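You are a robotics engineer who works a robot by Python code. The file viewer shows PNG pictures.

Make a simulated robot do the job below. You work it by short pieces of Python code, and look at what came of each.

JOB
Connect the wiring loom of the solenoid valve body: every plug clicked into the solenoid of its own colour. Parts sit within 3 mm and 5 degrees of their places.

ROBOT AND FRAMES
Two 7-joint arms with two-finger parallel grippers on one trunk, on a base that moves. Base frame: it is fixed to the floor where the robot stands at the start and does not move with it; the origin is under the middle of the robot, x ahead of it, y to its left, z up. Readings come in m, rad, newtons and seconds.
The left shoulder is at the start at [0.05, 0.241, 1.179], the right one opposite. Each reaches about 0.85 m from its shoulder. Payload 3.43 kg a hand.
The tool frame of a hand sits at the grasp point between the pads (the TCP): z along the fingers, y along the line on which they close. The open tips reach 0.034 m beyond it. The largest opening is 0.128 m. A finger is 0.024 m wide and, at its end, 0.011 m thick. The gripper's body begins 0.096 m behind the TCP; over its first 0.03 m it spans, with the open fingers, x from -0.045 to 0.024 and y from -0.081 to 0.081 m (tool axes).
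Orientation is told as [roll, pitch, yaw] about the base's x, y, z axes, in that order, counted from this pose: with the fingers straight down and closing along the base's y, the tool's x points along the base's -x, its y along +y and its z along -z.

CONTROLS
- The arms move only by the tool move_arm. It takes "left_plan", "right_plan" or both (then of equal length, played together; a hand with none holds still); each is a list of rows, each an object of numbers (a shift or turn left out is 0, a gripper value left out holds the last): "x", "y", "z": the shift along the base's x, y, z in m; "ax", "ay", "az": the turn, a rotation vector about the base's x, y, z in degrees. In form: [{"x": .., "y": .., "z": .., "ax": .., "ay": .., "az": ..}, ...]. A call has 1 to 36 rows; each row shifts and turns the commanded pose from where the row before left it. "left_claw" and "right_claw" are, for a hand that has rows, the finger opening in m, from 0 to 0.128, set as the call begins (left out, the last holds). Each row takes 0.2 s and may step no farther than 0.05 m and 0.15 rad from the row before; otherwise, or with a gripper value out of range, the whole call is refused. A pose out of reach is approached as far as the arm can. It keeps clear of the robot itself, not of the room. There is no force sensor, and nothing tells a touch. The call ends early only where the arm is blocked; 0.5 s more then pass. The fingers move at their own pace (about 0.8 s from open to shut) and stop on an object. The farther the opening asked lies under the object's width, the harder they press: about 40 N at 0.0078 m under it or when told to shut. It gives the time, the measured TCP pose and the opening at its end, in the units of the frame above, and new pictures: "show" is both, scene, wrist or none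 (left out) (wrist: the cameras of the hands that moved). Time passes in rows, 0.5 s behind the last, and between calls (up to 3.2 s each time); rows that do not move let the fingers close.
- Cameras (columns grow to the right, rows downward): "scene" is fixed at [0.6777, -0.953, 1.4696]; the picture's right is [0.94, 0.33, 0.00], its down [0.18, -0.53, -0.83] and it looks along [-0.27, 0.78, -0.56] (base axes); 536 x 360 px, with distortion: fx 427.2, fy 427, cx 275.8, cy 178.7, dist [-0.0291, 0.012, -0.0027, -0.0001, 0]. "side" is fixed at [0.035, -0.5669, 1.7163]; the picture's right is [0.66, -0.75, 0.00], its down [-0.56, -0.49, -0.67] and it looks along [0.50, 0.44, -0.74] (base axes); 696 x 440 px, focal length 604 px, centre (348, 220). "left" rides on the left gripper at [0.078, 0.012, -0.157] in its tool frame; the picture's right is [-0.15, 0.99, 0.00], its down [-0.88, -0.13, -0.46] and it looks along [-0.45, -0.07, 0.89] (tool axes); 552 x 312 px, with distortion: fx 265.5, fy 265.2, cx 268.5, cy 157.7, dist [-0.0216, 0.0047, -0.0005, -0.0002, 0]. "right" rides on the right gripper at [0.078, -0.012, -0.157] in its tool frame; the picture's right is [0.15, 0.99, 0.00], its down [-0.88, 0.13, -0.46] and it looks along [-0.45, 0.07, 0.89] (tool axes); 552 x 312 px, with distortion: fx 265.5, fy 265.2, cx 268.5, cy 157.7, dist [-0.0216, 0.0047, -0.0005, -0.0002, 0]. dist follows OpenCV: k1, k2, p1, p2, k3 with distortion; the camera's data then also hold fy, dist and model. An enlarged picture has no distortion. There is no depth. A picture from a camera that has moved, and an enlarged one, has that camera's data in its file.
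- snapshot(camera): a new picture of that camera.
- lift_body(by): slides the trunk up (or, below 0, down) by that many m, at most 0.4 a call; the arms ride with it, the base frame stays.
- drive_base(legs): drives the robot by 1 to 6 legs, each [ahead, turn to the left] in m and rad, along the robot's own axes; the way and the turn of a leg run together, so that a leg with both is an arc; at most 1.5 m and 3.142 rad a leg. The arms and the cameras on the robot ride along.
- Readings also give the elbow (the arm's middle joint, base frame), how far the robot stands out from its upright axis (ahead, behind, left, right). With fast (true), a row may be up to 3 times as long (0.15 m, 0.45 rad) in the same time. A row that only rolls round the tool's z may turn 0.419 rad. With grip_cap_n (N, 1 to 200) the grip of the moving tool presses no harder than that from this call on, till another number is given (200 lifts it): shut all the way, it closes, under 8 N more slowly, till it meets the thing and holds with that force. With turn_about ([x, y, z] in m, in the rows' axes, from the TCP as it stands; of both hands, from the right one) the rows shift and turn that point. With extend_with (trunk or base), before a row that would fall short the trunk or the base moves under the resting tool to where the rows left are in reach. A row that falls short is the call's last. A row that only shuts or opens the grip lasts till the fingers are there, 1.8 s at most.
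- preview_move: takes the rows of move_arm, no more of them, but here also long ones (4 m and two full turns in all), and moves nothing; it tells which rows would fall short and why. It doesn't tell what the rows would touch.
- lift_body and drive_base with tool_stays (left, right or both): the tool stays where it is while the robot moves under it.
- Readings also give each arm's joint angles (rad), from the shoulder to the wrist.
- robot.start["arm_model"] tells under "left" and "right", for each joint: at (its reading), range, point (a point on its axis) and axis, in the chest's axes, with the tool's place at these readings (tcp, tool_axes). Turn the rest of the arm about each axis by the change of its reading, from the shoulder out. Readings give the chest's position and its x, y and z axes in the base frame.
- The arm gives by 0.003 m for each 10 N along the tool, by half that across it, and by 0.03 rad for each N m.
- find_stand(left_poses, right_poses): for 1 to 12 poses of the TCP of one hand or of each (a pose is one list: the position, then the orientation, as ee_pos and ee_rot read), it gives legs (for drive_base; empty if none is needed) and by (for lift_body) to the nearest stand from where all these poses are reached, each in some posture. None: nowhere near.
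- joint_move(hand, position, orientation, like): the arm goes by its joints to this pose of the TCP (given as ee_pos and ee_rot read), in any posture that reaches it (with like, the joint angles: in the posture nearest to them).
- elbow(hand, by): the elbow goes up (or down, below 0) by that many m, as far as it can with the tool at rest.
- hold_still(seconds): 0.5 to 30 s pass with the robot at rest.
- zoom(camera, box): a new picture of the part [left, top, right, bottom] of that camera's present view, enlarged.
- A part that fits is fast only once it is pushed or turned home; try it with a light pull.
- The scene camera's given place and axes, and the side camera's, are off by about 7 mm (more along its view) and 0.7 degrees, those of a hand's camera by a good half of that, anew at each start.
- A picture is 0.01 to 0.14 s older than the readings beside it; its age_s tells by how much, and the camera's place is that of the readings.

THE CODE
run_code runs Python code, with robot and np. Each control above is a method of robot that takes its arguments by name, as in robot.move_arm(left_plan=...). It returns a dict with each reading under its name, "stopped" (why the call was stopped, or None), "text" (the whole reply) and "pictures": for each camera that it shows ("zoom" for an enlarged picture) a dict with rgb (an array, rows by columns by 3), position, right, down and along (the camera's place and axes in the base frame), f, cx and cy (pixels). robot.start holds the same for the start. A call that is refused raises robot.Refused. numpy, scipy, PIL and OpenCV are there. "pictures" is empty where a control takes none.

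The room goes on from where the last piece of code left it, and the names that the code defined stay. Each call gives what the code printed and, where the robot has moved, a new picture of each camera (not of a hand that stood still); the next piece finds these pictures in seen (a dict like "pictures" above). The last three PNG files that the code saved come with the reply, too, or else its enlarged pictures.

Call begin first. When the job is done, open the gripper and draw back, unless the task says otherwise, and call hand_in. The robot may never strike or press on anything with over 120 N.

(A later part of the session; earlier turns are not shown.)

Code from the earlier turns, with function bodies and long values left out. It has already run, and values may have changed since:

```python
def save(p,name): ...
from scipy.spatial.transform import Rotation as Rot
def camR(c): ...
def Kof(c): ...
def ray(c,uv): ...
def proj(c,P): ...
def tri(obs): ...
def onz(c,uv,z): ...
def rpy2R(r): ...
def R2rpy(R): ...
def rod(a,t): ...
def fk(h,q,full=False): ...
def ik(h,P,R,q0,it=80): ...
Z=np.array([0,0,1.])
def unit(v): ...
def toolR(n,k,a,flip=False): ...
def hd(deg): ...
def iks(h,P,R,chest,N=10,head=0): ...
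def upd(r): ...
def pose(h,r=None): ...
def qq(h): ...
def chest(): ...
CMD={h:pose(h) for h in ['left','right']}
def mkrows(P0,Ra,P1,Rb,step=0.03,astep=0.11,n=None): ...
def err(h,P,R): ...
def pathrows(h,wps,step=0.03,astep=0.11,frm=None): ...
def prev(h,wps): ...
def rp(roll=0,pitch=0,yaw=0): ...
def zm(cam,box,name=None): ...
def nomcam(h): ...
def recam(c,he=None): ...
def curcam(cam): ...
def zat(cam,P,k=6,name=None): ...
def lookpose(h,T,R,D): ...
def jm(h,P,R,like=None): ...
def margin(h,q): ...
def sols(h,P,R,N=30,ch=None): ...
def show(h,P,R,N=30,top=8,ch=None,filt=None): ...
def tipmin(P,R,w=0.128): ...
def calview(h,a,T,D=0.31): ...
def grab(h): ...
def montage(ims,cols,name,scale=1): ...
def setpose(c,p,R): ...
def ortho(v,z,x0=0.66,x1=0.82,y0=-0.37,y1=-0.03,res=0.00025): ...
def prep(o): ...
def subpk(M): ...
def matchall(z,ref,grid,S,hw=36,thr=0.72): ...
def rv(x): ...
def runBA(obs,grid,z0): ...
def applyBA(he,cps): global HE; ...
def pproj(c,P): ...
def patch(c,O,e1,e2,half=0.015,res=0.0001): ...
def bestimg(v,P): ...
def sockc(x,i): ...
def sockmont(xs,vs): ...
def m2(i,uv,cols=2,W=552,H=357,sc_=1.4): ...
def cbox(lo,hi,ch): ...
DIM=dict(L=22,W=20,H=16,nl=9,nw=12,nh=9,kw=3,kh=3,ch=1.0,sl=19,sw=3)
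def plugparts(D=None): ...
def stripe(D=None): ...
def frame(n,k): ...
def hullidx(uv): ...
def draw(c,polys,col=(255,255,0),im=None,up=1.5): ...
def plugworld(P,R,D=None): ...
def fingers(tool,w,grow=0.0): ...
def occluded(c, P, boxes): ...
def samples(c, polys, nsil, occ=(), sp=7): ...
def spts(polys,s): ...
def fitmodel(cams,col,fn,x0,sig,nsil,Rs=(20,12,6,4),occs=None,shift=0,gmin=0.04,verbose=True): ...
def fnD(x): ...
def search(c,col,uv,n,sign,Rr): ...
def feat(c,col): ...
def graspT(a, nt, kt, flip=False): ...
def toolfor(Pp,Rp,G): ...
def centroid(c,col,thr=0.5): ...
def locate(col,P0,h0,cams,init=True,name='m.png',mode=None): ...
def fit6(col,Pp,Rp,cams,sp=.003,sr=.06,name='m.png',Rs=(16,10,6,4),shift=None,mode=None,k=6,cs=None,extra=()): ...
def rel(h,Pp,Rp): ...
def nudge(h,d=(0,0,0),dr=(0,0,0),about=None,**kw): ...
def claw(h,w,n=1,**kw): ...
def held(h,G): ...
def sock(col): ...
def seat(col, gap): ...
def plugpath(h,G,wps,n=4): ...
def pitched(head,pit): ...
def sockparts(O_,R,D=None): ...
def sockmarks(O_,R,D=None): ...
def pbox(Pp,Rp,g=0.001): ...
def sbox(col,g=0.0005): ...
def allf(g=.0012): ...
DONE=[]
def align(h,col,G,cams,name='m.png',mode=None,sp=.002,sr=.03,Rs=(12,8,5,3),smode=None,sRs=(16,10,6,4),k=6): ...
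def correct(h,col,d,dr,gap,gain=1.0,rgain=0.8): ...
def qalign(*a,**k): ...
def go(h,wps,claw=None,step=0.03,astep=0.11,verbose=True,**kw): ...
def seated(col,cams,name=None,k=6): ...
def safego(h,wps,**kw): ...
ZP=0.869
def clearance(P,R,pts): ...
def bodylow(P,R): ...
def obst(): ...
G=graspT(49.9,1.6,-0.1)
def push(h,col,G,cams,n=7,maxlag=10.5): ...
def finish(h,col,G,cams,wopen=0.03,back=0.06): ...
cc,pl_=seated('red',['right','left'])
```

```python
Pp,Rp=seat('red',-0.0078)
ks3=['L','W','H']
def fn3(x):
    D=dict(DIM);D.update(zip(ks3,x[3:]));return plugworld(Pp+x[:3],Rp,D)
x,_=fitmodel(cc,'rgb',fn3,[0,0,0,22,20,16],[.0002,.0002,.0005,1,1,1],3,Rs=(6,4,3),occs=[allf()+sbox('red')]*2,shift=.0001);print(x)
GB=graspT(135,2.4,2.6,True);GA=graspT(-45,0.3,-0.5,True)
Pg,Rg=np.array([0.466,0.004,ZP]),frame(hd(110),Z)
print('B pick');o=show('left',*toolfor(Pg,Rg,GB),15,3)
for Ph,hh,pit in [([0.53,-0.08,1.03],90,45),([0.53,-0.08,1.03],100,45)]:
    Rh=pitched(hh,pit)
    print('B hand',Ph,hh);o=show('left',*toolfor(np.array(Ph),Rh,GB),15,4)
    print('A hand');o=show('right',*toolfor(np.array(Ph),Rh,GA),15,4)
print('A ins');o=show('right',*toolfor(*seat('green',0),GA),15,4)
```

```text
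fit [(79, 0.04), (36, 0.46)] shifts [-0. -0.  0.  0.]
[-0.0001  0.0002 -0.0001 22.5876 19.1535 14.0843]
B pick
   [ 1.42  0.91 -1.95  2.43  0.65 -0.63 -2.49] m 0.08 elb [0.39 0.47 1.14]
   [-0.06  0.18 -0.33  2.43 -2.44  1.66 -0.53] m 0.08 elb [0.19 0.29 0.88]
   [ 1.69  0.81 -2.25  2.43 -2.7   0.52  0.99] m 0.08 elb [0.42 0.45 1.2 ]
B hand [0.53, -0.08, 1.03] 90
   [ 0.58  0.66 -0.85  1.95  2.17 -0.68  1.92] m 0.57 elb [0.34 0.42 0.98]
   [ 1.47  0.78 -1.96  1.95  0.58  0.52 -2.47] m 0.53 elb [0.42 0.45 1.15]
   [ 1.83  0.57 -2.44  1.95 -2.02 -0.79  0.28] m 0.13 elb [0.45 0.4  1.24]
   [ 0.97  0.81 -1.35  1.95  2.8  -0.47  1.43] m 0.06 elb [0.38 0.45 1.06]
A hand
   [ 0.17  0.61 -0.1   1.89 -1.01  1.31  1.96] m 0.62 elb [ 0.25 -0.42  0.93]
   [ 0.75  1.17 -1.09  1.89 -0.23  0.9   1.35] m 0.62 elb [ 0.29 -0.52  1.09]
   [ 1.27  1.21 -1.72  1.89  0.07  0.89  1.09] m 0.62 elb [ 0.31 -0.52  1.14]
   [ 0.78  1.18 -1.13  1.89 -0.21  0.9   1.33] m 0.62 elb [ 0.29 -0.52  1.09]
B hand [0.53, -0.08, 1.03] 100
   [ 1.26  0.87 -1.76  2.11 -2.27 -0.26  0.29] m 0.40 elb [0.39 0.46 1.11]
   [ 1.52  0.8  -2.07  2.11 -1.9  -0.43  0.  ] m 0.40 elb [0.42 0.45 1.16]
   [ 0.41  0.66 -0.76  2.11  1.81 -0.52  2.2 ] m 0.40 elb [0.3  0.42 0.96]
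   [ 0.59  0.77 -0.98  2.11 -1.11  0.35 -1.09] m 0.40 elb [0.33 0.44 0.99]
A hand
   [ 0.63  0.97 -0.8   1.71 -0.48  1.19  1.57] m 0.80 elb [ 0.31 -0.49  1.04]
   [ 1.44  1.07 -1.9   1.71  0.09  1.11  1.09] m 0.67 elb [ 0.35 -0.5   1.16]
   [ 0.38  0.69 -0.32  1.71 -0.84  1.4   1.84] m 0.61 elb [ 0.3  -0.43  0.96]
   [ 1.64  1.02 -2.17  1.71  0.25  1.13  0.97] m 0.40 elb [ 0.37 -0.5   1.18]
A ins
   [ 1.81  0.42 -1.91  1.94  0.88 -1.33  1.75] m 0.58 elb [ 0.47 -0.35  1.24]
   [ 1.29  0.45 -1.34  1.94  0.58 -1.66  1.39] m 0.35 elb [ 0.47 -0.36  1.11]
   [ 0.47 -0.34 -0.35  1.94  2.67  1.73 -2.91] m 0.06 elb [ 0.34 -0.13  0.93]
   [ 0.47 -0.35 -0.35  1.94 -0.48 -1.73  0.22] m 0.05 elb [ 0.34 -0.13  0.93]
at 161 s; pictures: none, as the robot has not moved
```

```python
DIM.update(L=21.8,W=19.6,H=15.5,nh=8.6,nw=11.8,nl=7.9)
GB=graspT(135,2.4,2.7,False)
safego('right',[([0.6,-0.16,1.08],rp(0,-35,10)),([0.55,-0.33,1.08],rp(0,-15,50))])
w=lookpose('left',Pg,rp(0,10,-70),0.28);print(w[0],tipmin(*w,0.06))
safego('left',[([0.62,0.06,1.05],rp(0,-25,-75)),(w[0]+[0.02,0,0.04],w[1]),w],claw=0.05)
Pg,Rg=locate('green',Pg,110,['left','scene'])
P,R=toolfor(Pg,Rg,GB);print(bodylow(P,R))
t=prev('left',[(P+[0,0,0.04],R),(P,R)])
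```

```text
every row is in reach
right at [ 0.5481 -0.3292  1.0801] err mm [-1.9  0.8  0.1] deg [0.44 0.06 0.28] w 0.0296 q [ 2.1   1.34 -1.74  1.98  1.88 -1.58 -0.21]
[0.4623 0.0357 0.9684] 0.9328721666439629
every row is in reach
left at [0.4633 0.0342 0.9688] err mm [ 1.  -1.5  0.4] deg [ 0.13  0.05 -0.02] w 0.0503 q [ 2.01  0.18 -1.92  1.94  1.98 -1.35  0.37]
fit [(104, 0.5)] shifts [-0.  0.  0.  0.]
green [  0.4646   0.0036   0.8685 104.5984]
(np.float64(0.9199604782319493), np.float64(0.5272165286658068))
every row is in reach
at 167 s; pictures: scene, right, left, side, m.png
```

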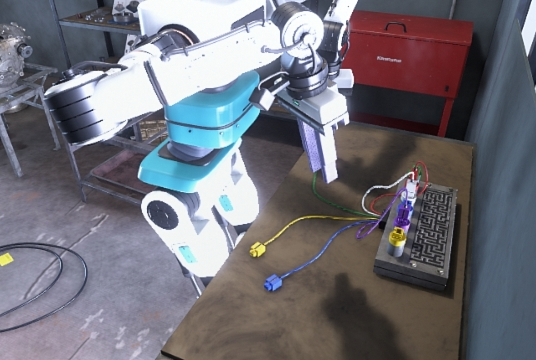

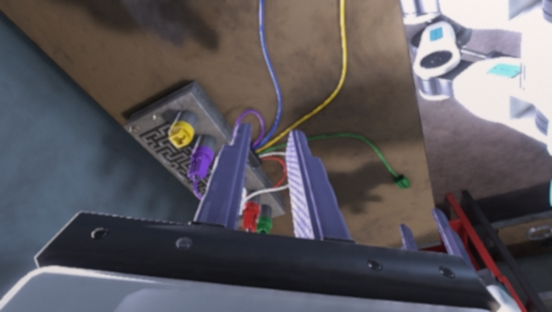

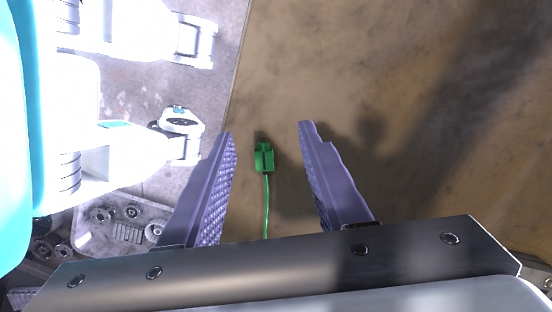

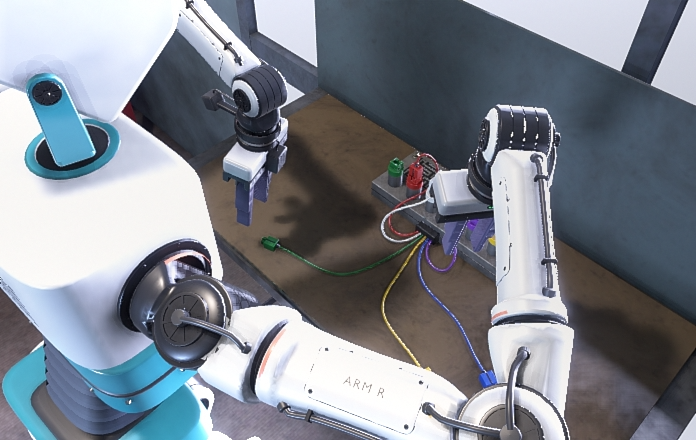

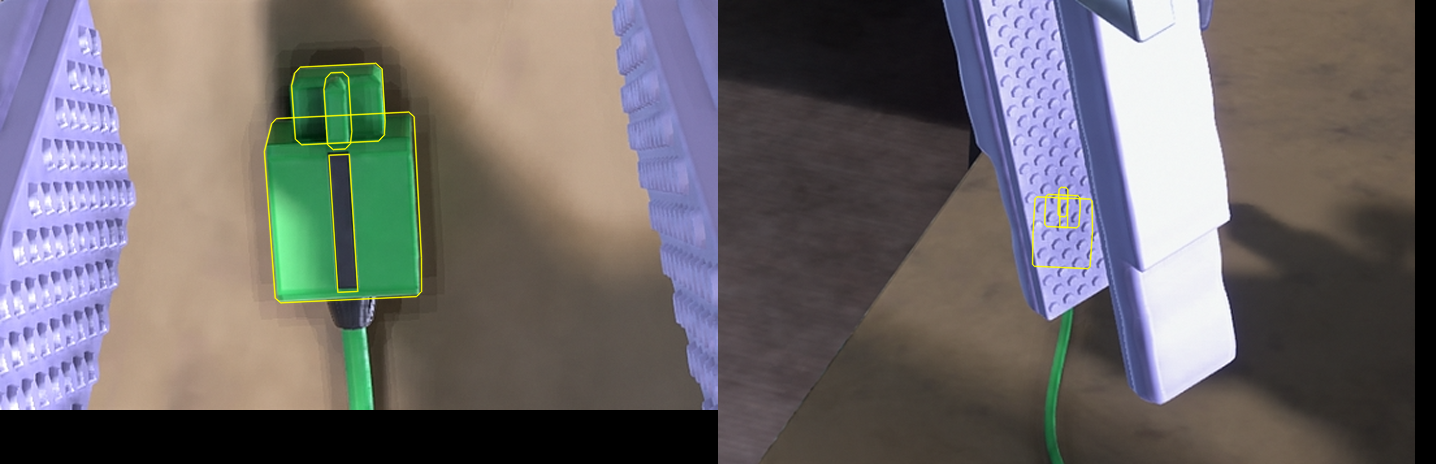

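```python
go('left',[(P+[0,0,0.04],R)],claw=0.04,step=0.02,astep=0.08)
go('left',(P+[0,0,0.006],R),step=0.012)
Pg,Rg=fit6('green',Pg,Rg,['left','right','side'],sp=[.002,.002,.002],sr=[.002,.002,.03],shift=[0,.0015,.004]);print(Pg);G=rel('left',Pg,Rg)
```

```text
left at [0.458  0.0302 0.935 ] err mm [ 0.1  1.  -0.2] deg [-0.28 -0.2  -0.39] w 0.0402 q [ 1.68  0.92 -2.05  2.45  0.96 -0.52  0.46]
left at [0.4587 0.0288 0.9008] err mm [ 0.8 -0.4 -0.4] deg [-0.23 -0.18 -0.22] w 0.0402 q [ 1.55  0.9  -2.07  2.39  0.79 -0.49  0.51]
fit [(97, 0.57), (44, 0.57), (43, 0.47)] shifts [ 0.   0.   1.2 -3.4  0.6  3.3]
green dp [ 0.57 -2.48 -1.33] dr [ 0.03  0.02 -0.59]
[0.4652 0.0011 0.8671]
left tip in plug frame (n,s,k) mm [ 4.26 -0.64  9.72] a 135.3 y axis [ 0.006 -1.     0.002]
at 171 s; pictures: scene, left, side, m.png
```

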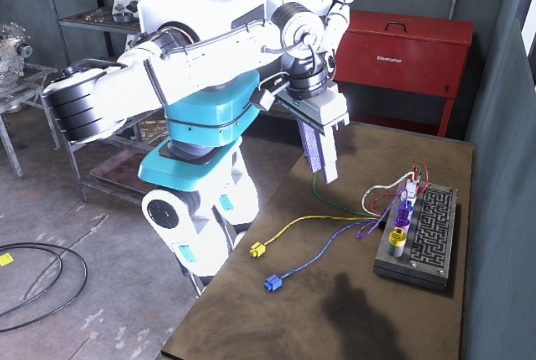

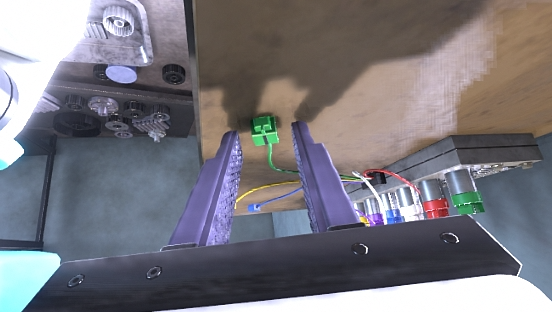

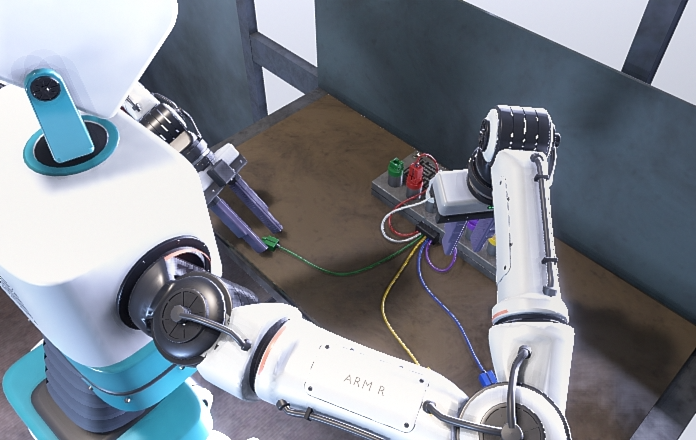

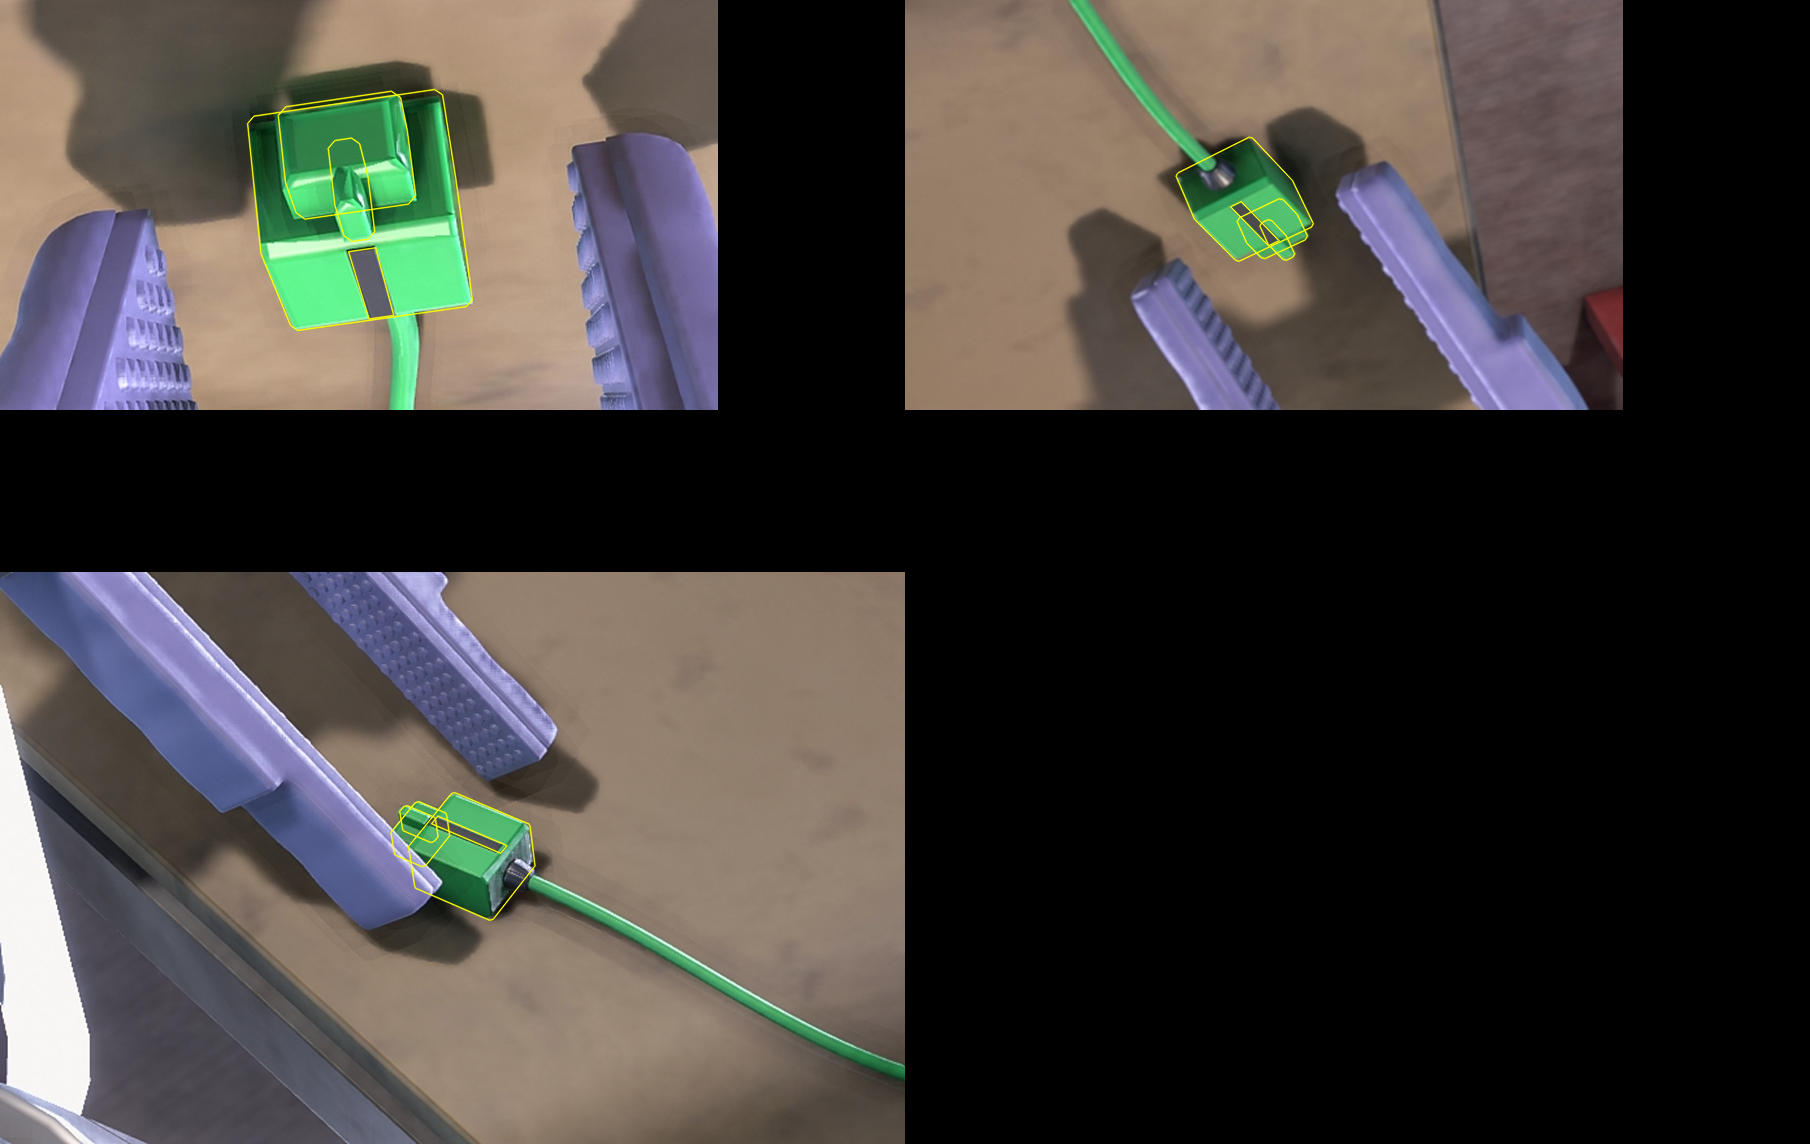

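```python
for k in ['L','W','H','nl','nw','nh','sl']: DIM[k]*=0.99
nudge('left',Rg@np.array([0.0006,0.0006,-0.0060]),claw=0.028,step=0.004)
claw('left',0.0,4)
Pg=np.array([0.4648,0.0036,0.868])
Pg,Rg=fit6('green',Pg,Rg,['left','right'],sp=[.002,.002,.002],sr=[.005,.005,.02],shift=[0,.001]);print(Pg);GL=rel('left',Pg,Rg)
Ph,Rh=np.array([0.535,-0.08,1.035]),pitched(95,45)
wps=plugpath('left',GL,[(Pg+[0.008,-0.012,0.03],pitched(104,2)),([0.5,-0.04,0.97],pitched(100,15)),(Ph,Rh)])
t=prev('left',wps)
```

```text
left at [0.4584 0.0301 0.894 ] err mm [ 1.2  0.5 -1.2] deg [-0.25 -0.1  -0.3 ] w 0.0284 q [ 1.53  0.9  -2.07  2.38  0.77 -0.49  0.51]
left width 0.0176
fit [(35, 0.08), (34, 0.53)] shifts [ 0.   0.   1.2 -1. ]
green dp [ 2.46  0.34 -0.09] dr [0.03 0.   0.3 ]
[0.4673 0.0039 0.8679]
left tip in plug frame (n,s,k) mm [2.75 0.16 2.16] a 135.33 y axis [ 0.009 -1.     0.002]
every row is in reach
at 173 s; pictures: scene, left, side, m.png
```

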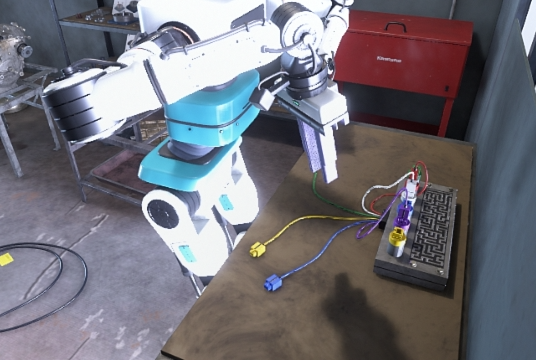

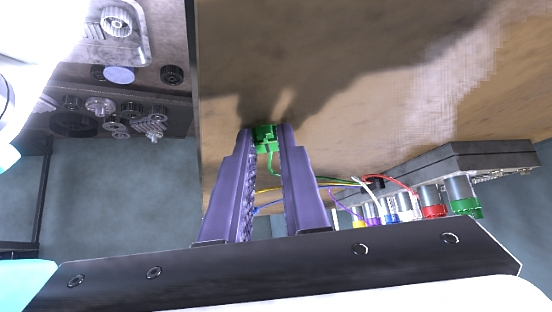

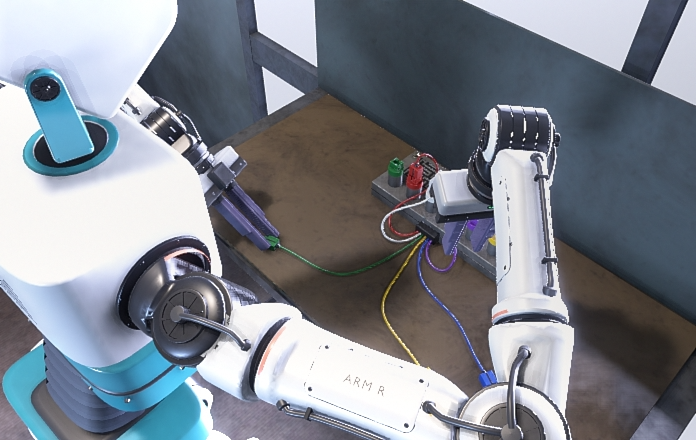

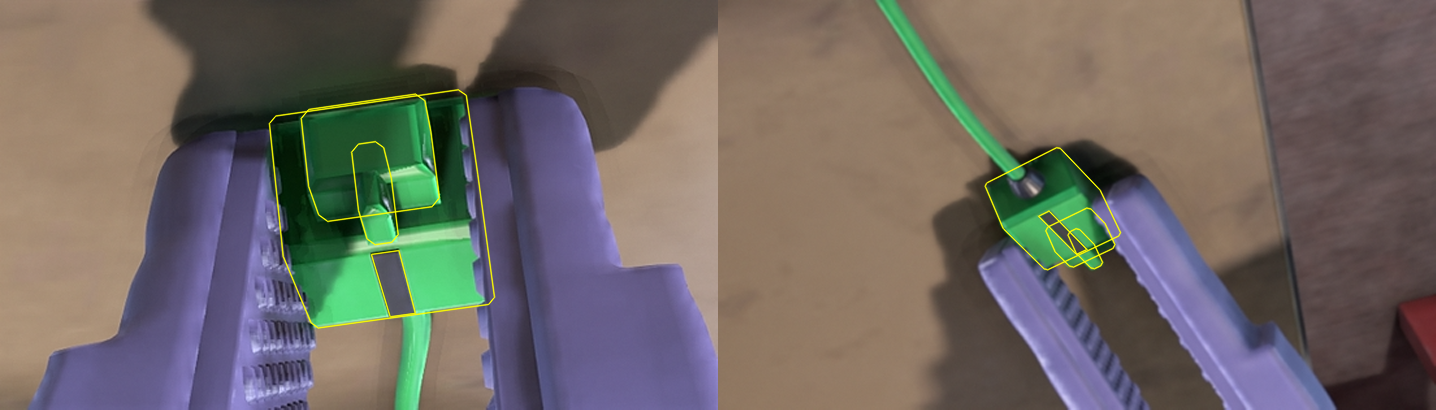

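```python
go('left',wps,step=0.015,astep=0.06)
Pg,Rg=held('left',GL)
P,R=toolfor(Pg,Rg,GA);print(P,R[:,2],bodylow(P,R))
wps=[(P-0.1*R[:,2]+[0,0,0.03],rv([-0.5,0,0])@R),(P-0.05*R[:,2],R)]
t=prev('right',wps+[(P,R)])
if 'every row' in t['text']: go('right',wps,claw=0.04,step=0.02,astep=0.08)
Pg,Rg=fit6('green',*held('left',GL),['left','right','scene'],sp=.002,sr=.01,shift=[0,.0015,.003]);rel('left',Pg,Rg);rel('right',Pg,Rg)
```

```text
left at [ 0.5333 -0.0412  1.0346] err mm [2.  1.5 0.2] deg [-0.14 -0.22  0.1 ] w 0.0176 q [ 1.6   0.76 -2.13  2.03  1.02  0.52  0.28]
[ 0.5401 -0.1125  1.0349] [-0.0889  0.996  -0.0028] (np.float64(0.9301266661914009), np.float64(0.6355290065321918))
every row is in reach
right at [ 0.5411 -0.1624  1.0358] err mm [-3.4 -0.1  0.8] deg [-0.3  -0.29  0.18] w 0.0396 q [ 0.73  1.16 -0.95  1.72  2.85 -1.18 -1.71]
fit [(33, 0.31), (42, 1.11), (20, 0.44)] shifts [-0.   0.  -1.9 -0.2 -0.6 -0. ]
green dp [-0.05  0.22 -0.28] dr [ 0.34 -0.05 -0.15]
left tip in plug frame (n,s,k) mm [2.41 0.14 2.18] a 135.66 y axis [ 0.012 -1.     0.002]
right tip in plug frame (n,s,k) mm [-34.48   2.92 -35.41] a -44.4 y axis [-0.002  1.    -0.007]
at 182 s; pictures: scene, right, left, side, m.png
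```

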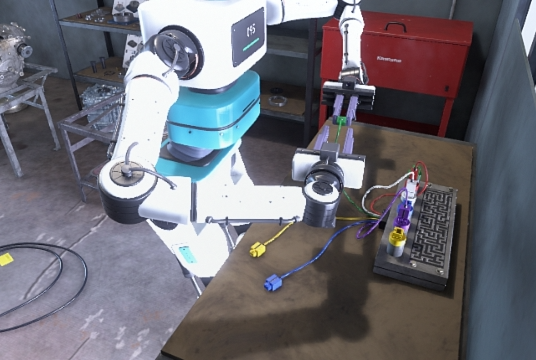

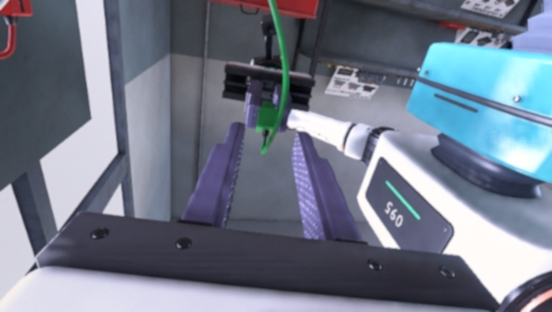

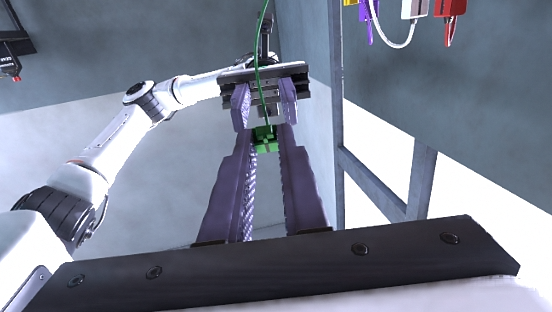

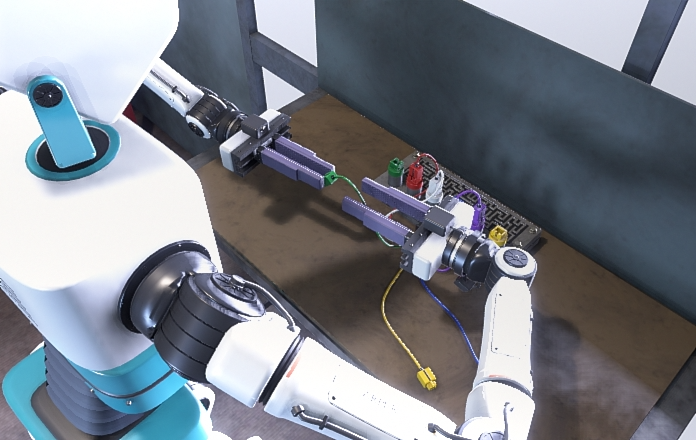

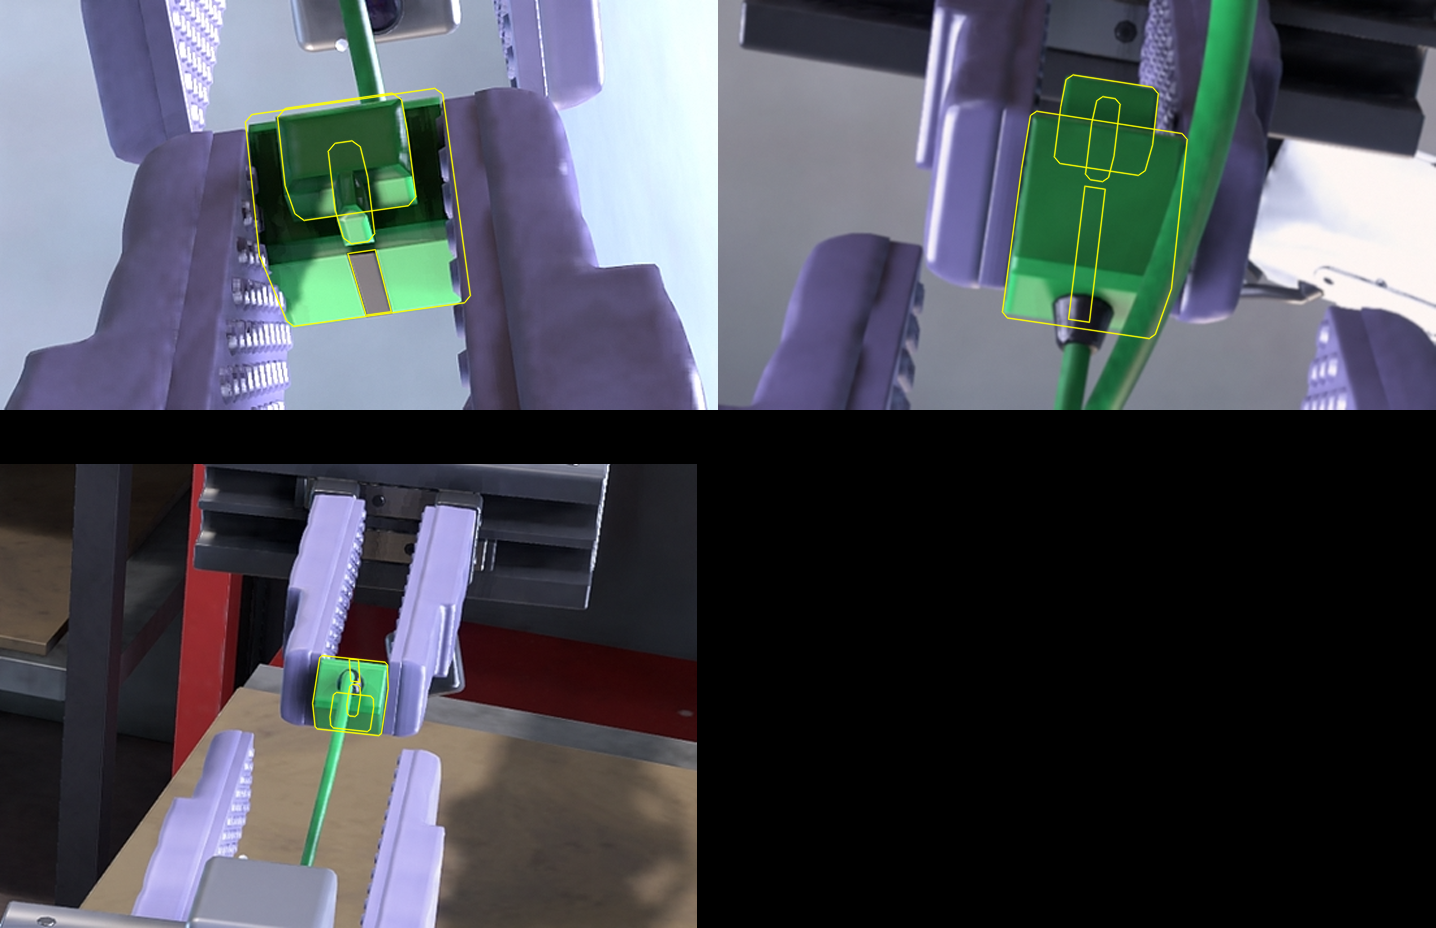

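```python
def hoerr(A,B,GBm,GAt,col,third='scene'):
    Pg,Rg=fit6(col,*held(B,GBm),[A,B]+([third] if third else []),sp=.002,sr=.008,shift=[0,.0008,.003][:3 if third else 2])
    rel(B,Pg,Rg);rel(A,Pg,Rg);P,R=toolfor(Pg,Rg,GAt);p,r=pose(A)
    return P-p,np.degrees(Rot.from_matrix(R@r.T).as_rotvec()),R
dd,ddr,R=hoerr('right','left',GL,GA,'green');print(dd,ddr)
nudge('right',dd-0.008*R[:,2],ddr,step=0.01)
dd,ddr,R=hoerr('right','left',GL,GA,'green');print(dd,ddr)
montage([zat('side',held('left',GL)[0],5)],1,'m2.png')
```

```text
fit [(40, 1.04), (35, 0.13), (18, 0.43)] shifts [-0.  -0.  -1.8  0.3 -2.5 -0.3]
green dp [-1.93  0.19 -0.33] dr [ 0.23 -0.03 -0.08]
left tip in plug frame (n,s,k) mm [ 2.28 -1.73  2.12] a 135.56 y axis [ 0.011 -1.     0.002]
right tip in plug frame (n,s,k) mm [-34.54   1.11 -35.52] a -44.5 y axis [-0.001  1.    -0.007]
[-0.0034  0.0493 -0.0001] [ 0.4754  0.2768 -0.3207]
right at [ 0.541  -0.1211  1.0349] err mm [-0.9 -0.1  0.1] deg [-0.34 -0.51  0.68] w 0.0396 q [ 0.63  1.04 -0.83  1.78  2.72 -1.1  -1.61]
fit [(57, 0.27), (34, 0.08), (17, 0.45)] shifts [-0.  -0.  -1.7  0.4 -1.7 -0.4]
green dp [-1.86  1.36 -0.71] dr [0.29 0.06 0.03]
left tip in plug frame (n,s,k) mm [ 1.18 -1.57  1.57] a 135.62 y axis [ 0.009 -1.     0.002]
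right tip in plug frame (n,s,k) mm [-6.34 -1.77 -7.15] a -44.76 y axis [ 0.     1.    -0.007]
[-0.0028  0.0092 -0.0001] [ 0.2157  0.305  -0.2672]
at 183 s; pictures: scene, right, left, side, m.png, m2.png
```

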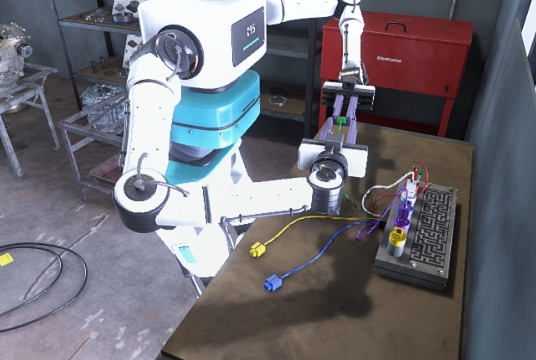

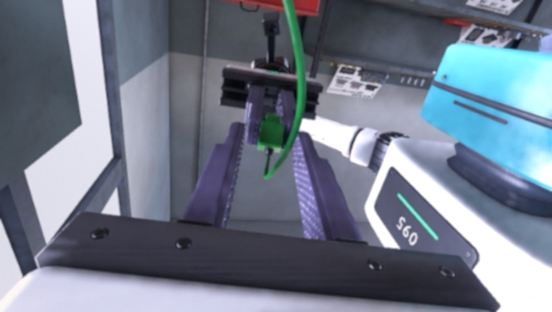

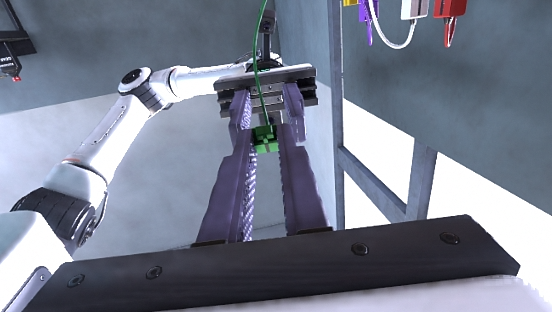

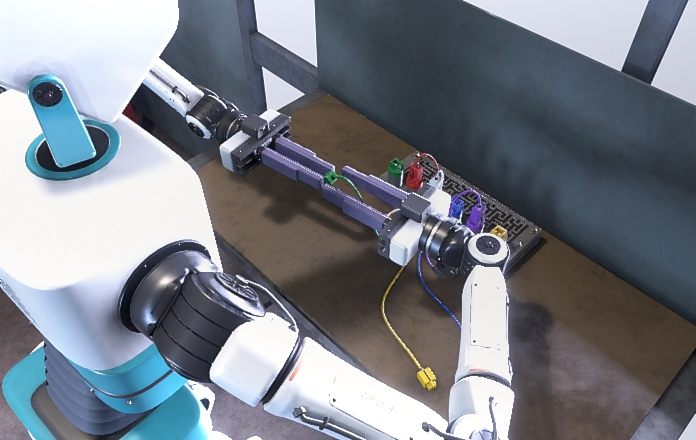

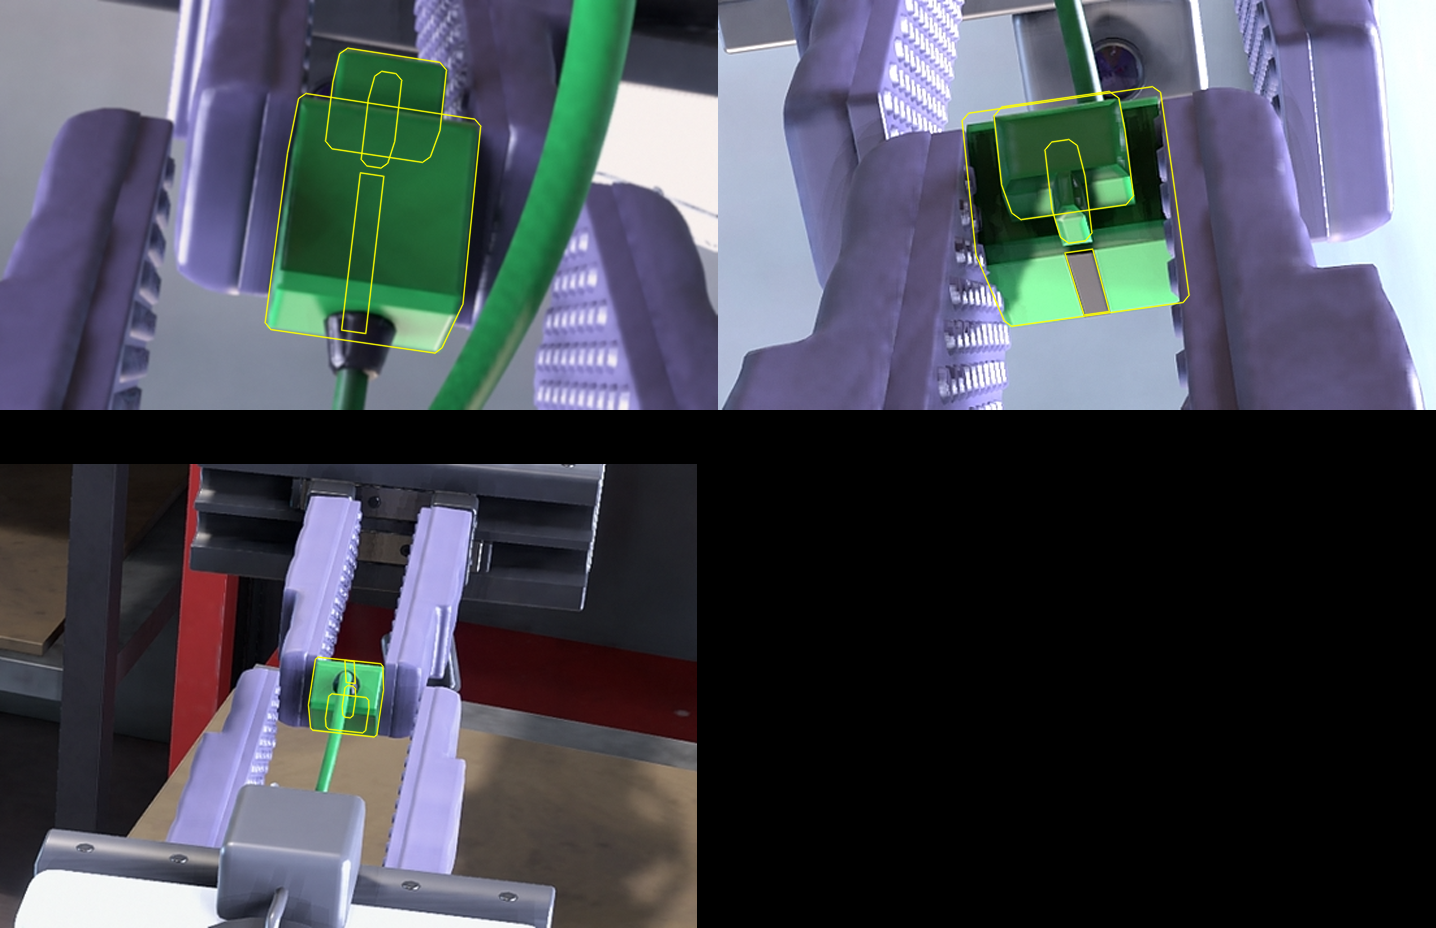

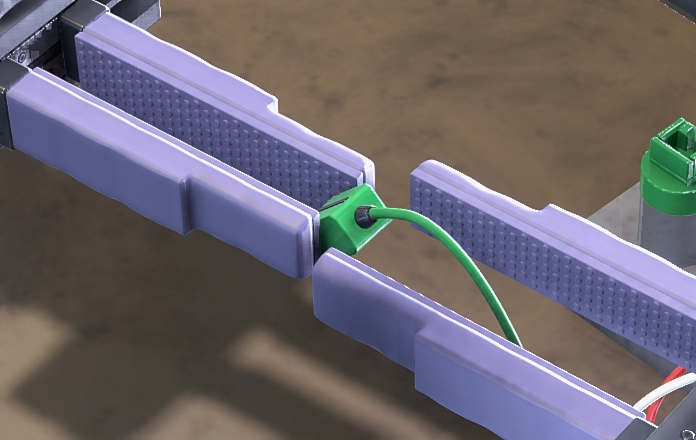

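```python
nudge('right',dd*[0.8,0,1]+[0,0.0082,0],step=0.004)
claw('right',0.026,3)
dd,ddr,R=hoerr('right','left',GL,GA,'green',None);print(dd,ddr)
montage([zat('side',held('left',GL)[0],9)],1,'m2.png')
```

```text
right at [ 0.5391 -0.1145  1.0345] err mm [-0.6 -1.7 -0.2] deg [ 0.2  -0.38  0.63] w 0.0396 q [ 0.58  1.01 -0.75  1.8   2.67 -1.09 -1.56]
right width 0.0257
fit [(62, 0.48), (34, 0.03)] shifts [-0.  -0.  -1.1  0.5]
green dp [-1.29  0.59 -0.11] dr [ 0.22  0.   -0.01]
left tip in plug frame (n,s,k) mm [ 2.19 -1.07  1.72] a 135.54 y axis [ 0.01  -1.     0.001]
right tip in plug frame (n,s,k) mm [-0.31 -0.08 -2.48] a -45.36 y axis [-0.001  1.    -0.003]
[-0.0003  0.0018  0.0012] [-0.362   0.058  -0.1478]
at 185 s; pictures: scene, right, side, m.png, m2.png
```

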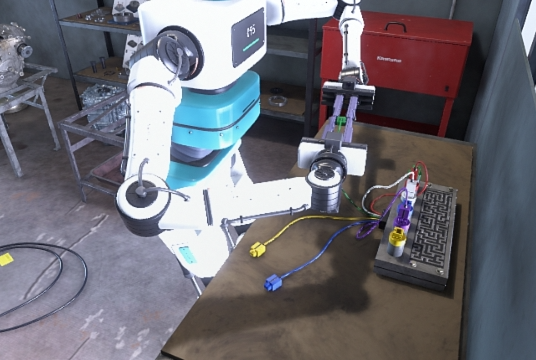

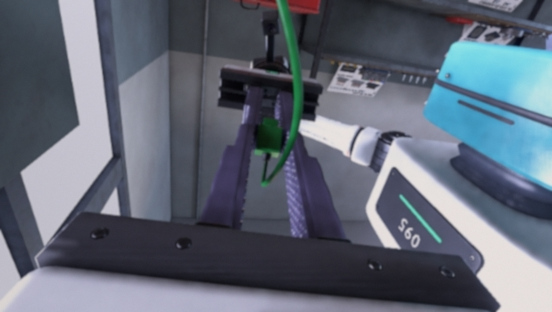

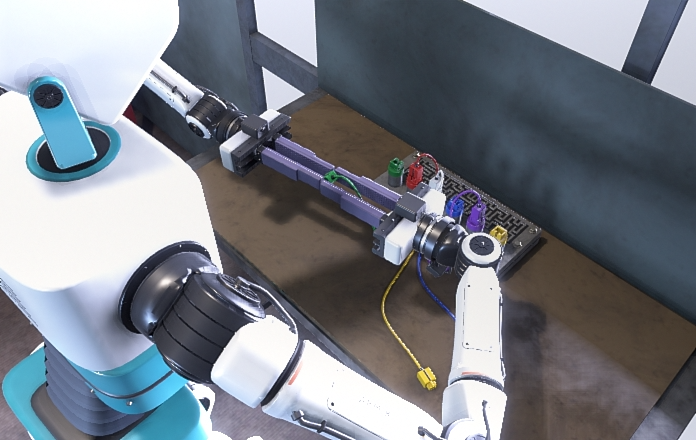

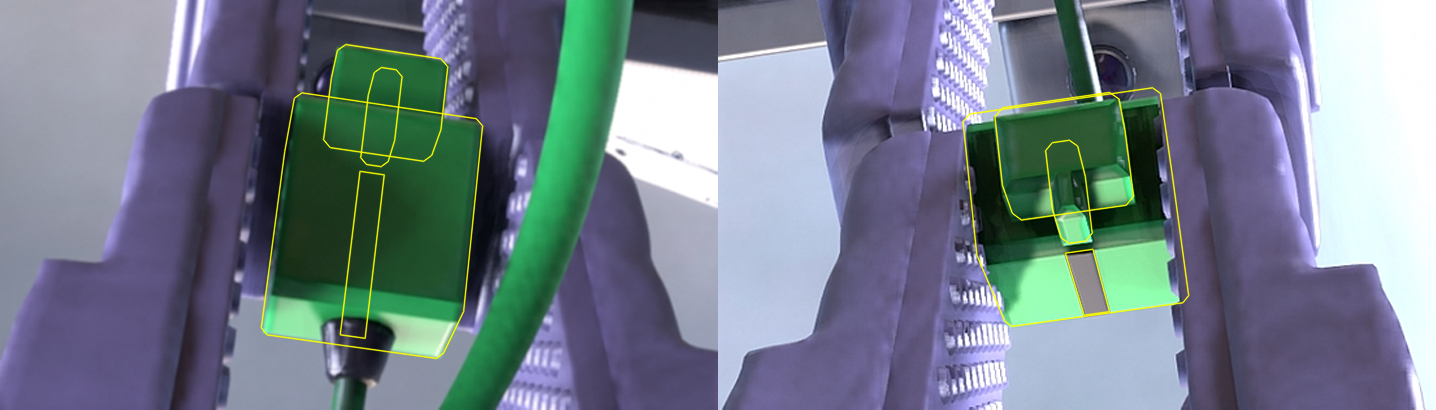

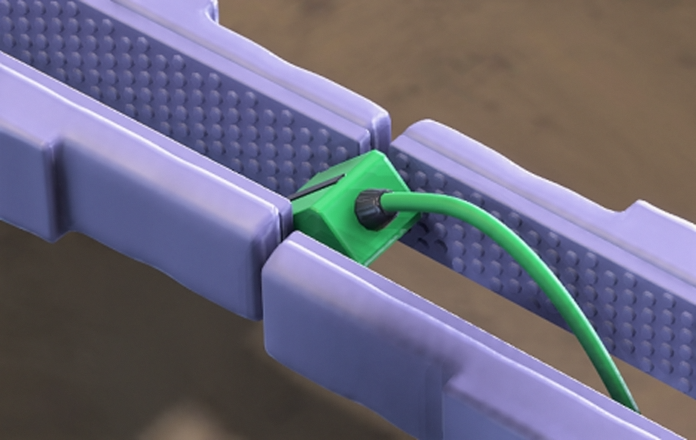

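```python
nudge('right',[0,0.0018,0.001],step=0.002)
r=claw('right',0.0,4)
dd,ddr,R=hoerr('right','left',GL,GA,'green',None)
if 0.016<r['right_width']<0.021:
    Pg,Rg=fit6('green',*held('left',GL),['right','left'],sp=.002,sr=.008,shift=[0,.0008]);GR=rel('right',Pg,Rg)
    claw('left',0.04,4)
    p,R=CMD['left'];go('left',(p-0.04*R[:,2],R),step=0.012)
    Pg,Rg=fit6('green',*held('right',GR),['right','left','side'],sp=.002,sr=.02,shift=[0,.0008,.003],name='m2.png');GR=rel('right',Pg,Rg)
```

```text
right at [ 0.538  -0.1108  1.0347] err mm [-1.7  0.2 -1. ] deg [ 0.1  -0.31  0.4 ] w 0.0257 q [ 0.54  0.98 -0.69  1.8   2.62 -1.1  -1.52]
right width 0.0178
fit [(30, 0.52), (33, 0.07)] shifts [-0.  -0.  -1.9  0.4]
green dp [-2.07  1.14 -0.76] dr [0.17 0.21 0.02]
left tip in plug frame (n,s,k) mm [ 1.29 -1.8   1.75] a 135.51 y axis [ 0.007 -1.     0.004]
right tip in plug frame (n,s,k) mm [ 1.51 -0.2   0.45] a -45.33 y axis [ 0.002  1.    -0.005]
fit [(30, 0.74), (33, 0.06)] shifts [-0.  -0.  -1.9  0.4]
green dp [-2.07  1.2  -0.74] dr [0.17 0.21 0.04]
right tip in plug frame (n,s,k) mm [ 1.48 -0.2   0.4 ] a -45.33 y axis [ 0.002  1.    -0.005]
left width 0.0397
left at [ 0.5292 -0.0018  1.0351] err mm [1.7 1.1 0.9] deg [-0.08 -0.17  0.16] w 0.0397 q [ 1.69  0.87 -2.23  2.07  0.9   0.59  0.38]
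fit [(28, 0.6), (59, 0.54), (23, 0.65)] shifts [-0.   0.  -1.9 -0.2 -1.4  0.3]
green dp [-0.16  0.4   0.15] dr [ 1.81 -0.54  0.46]
right tip in plug frame (n,s,k) mm [ 1.29 -0.32 -0.04] a -43.57 y axis [-0.001  1.     0.01 ]
at 190 s; pictures: scene, right, left, side, m.png, m2.png
```

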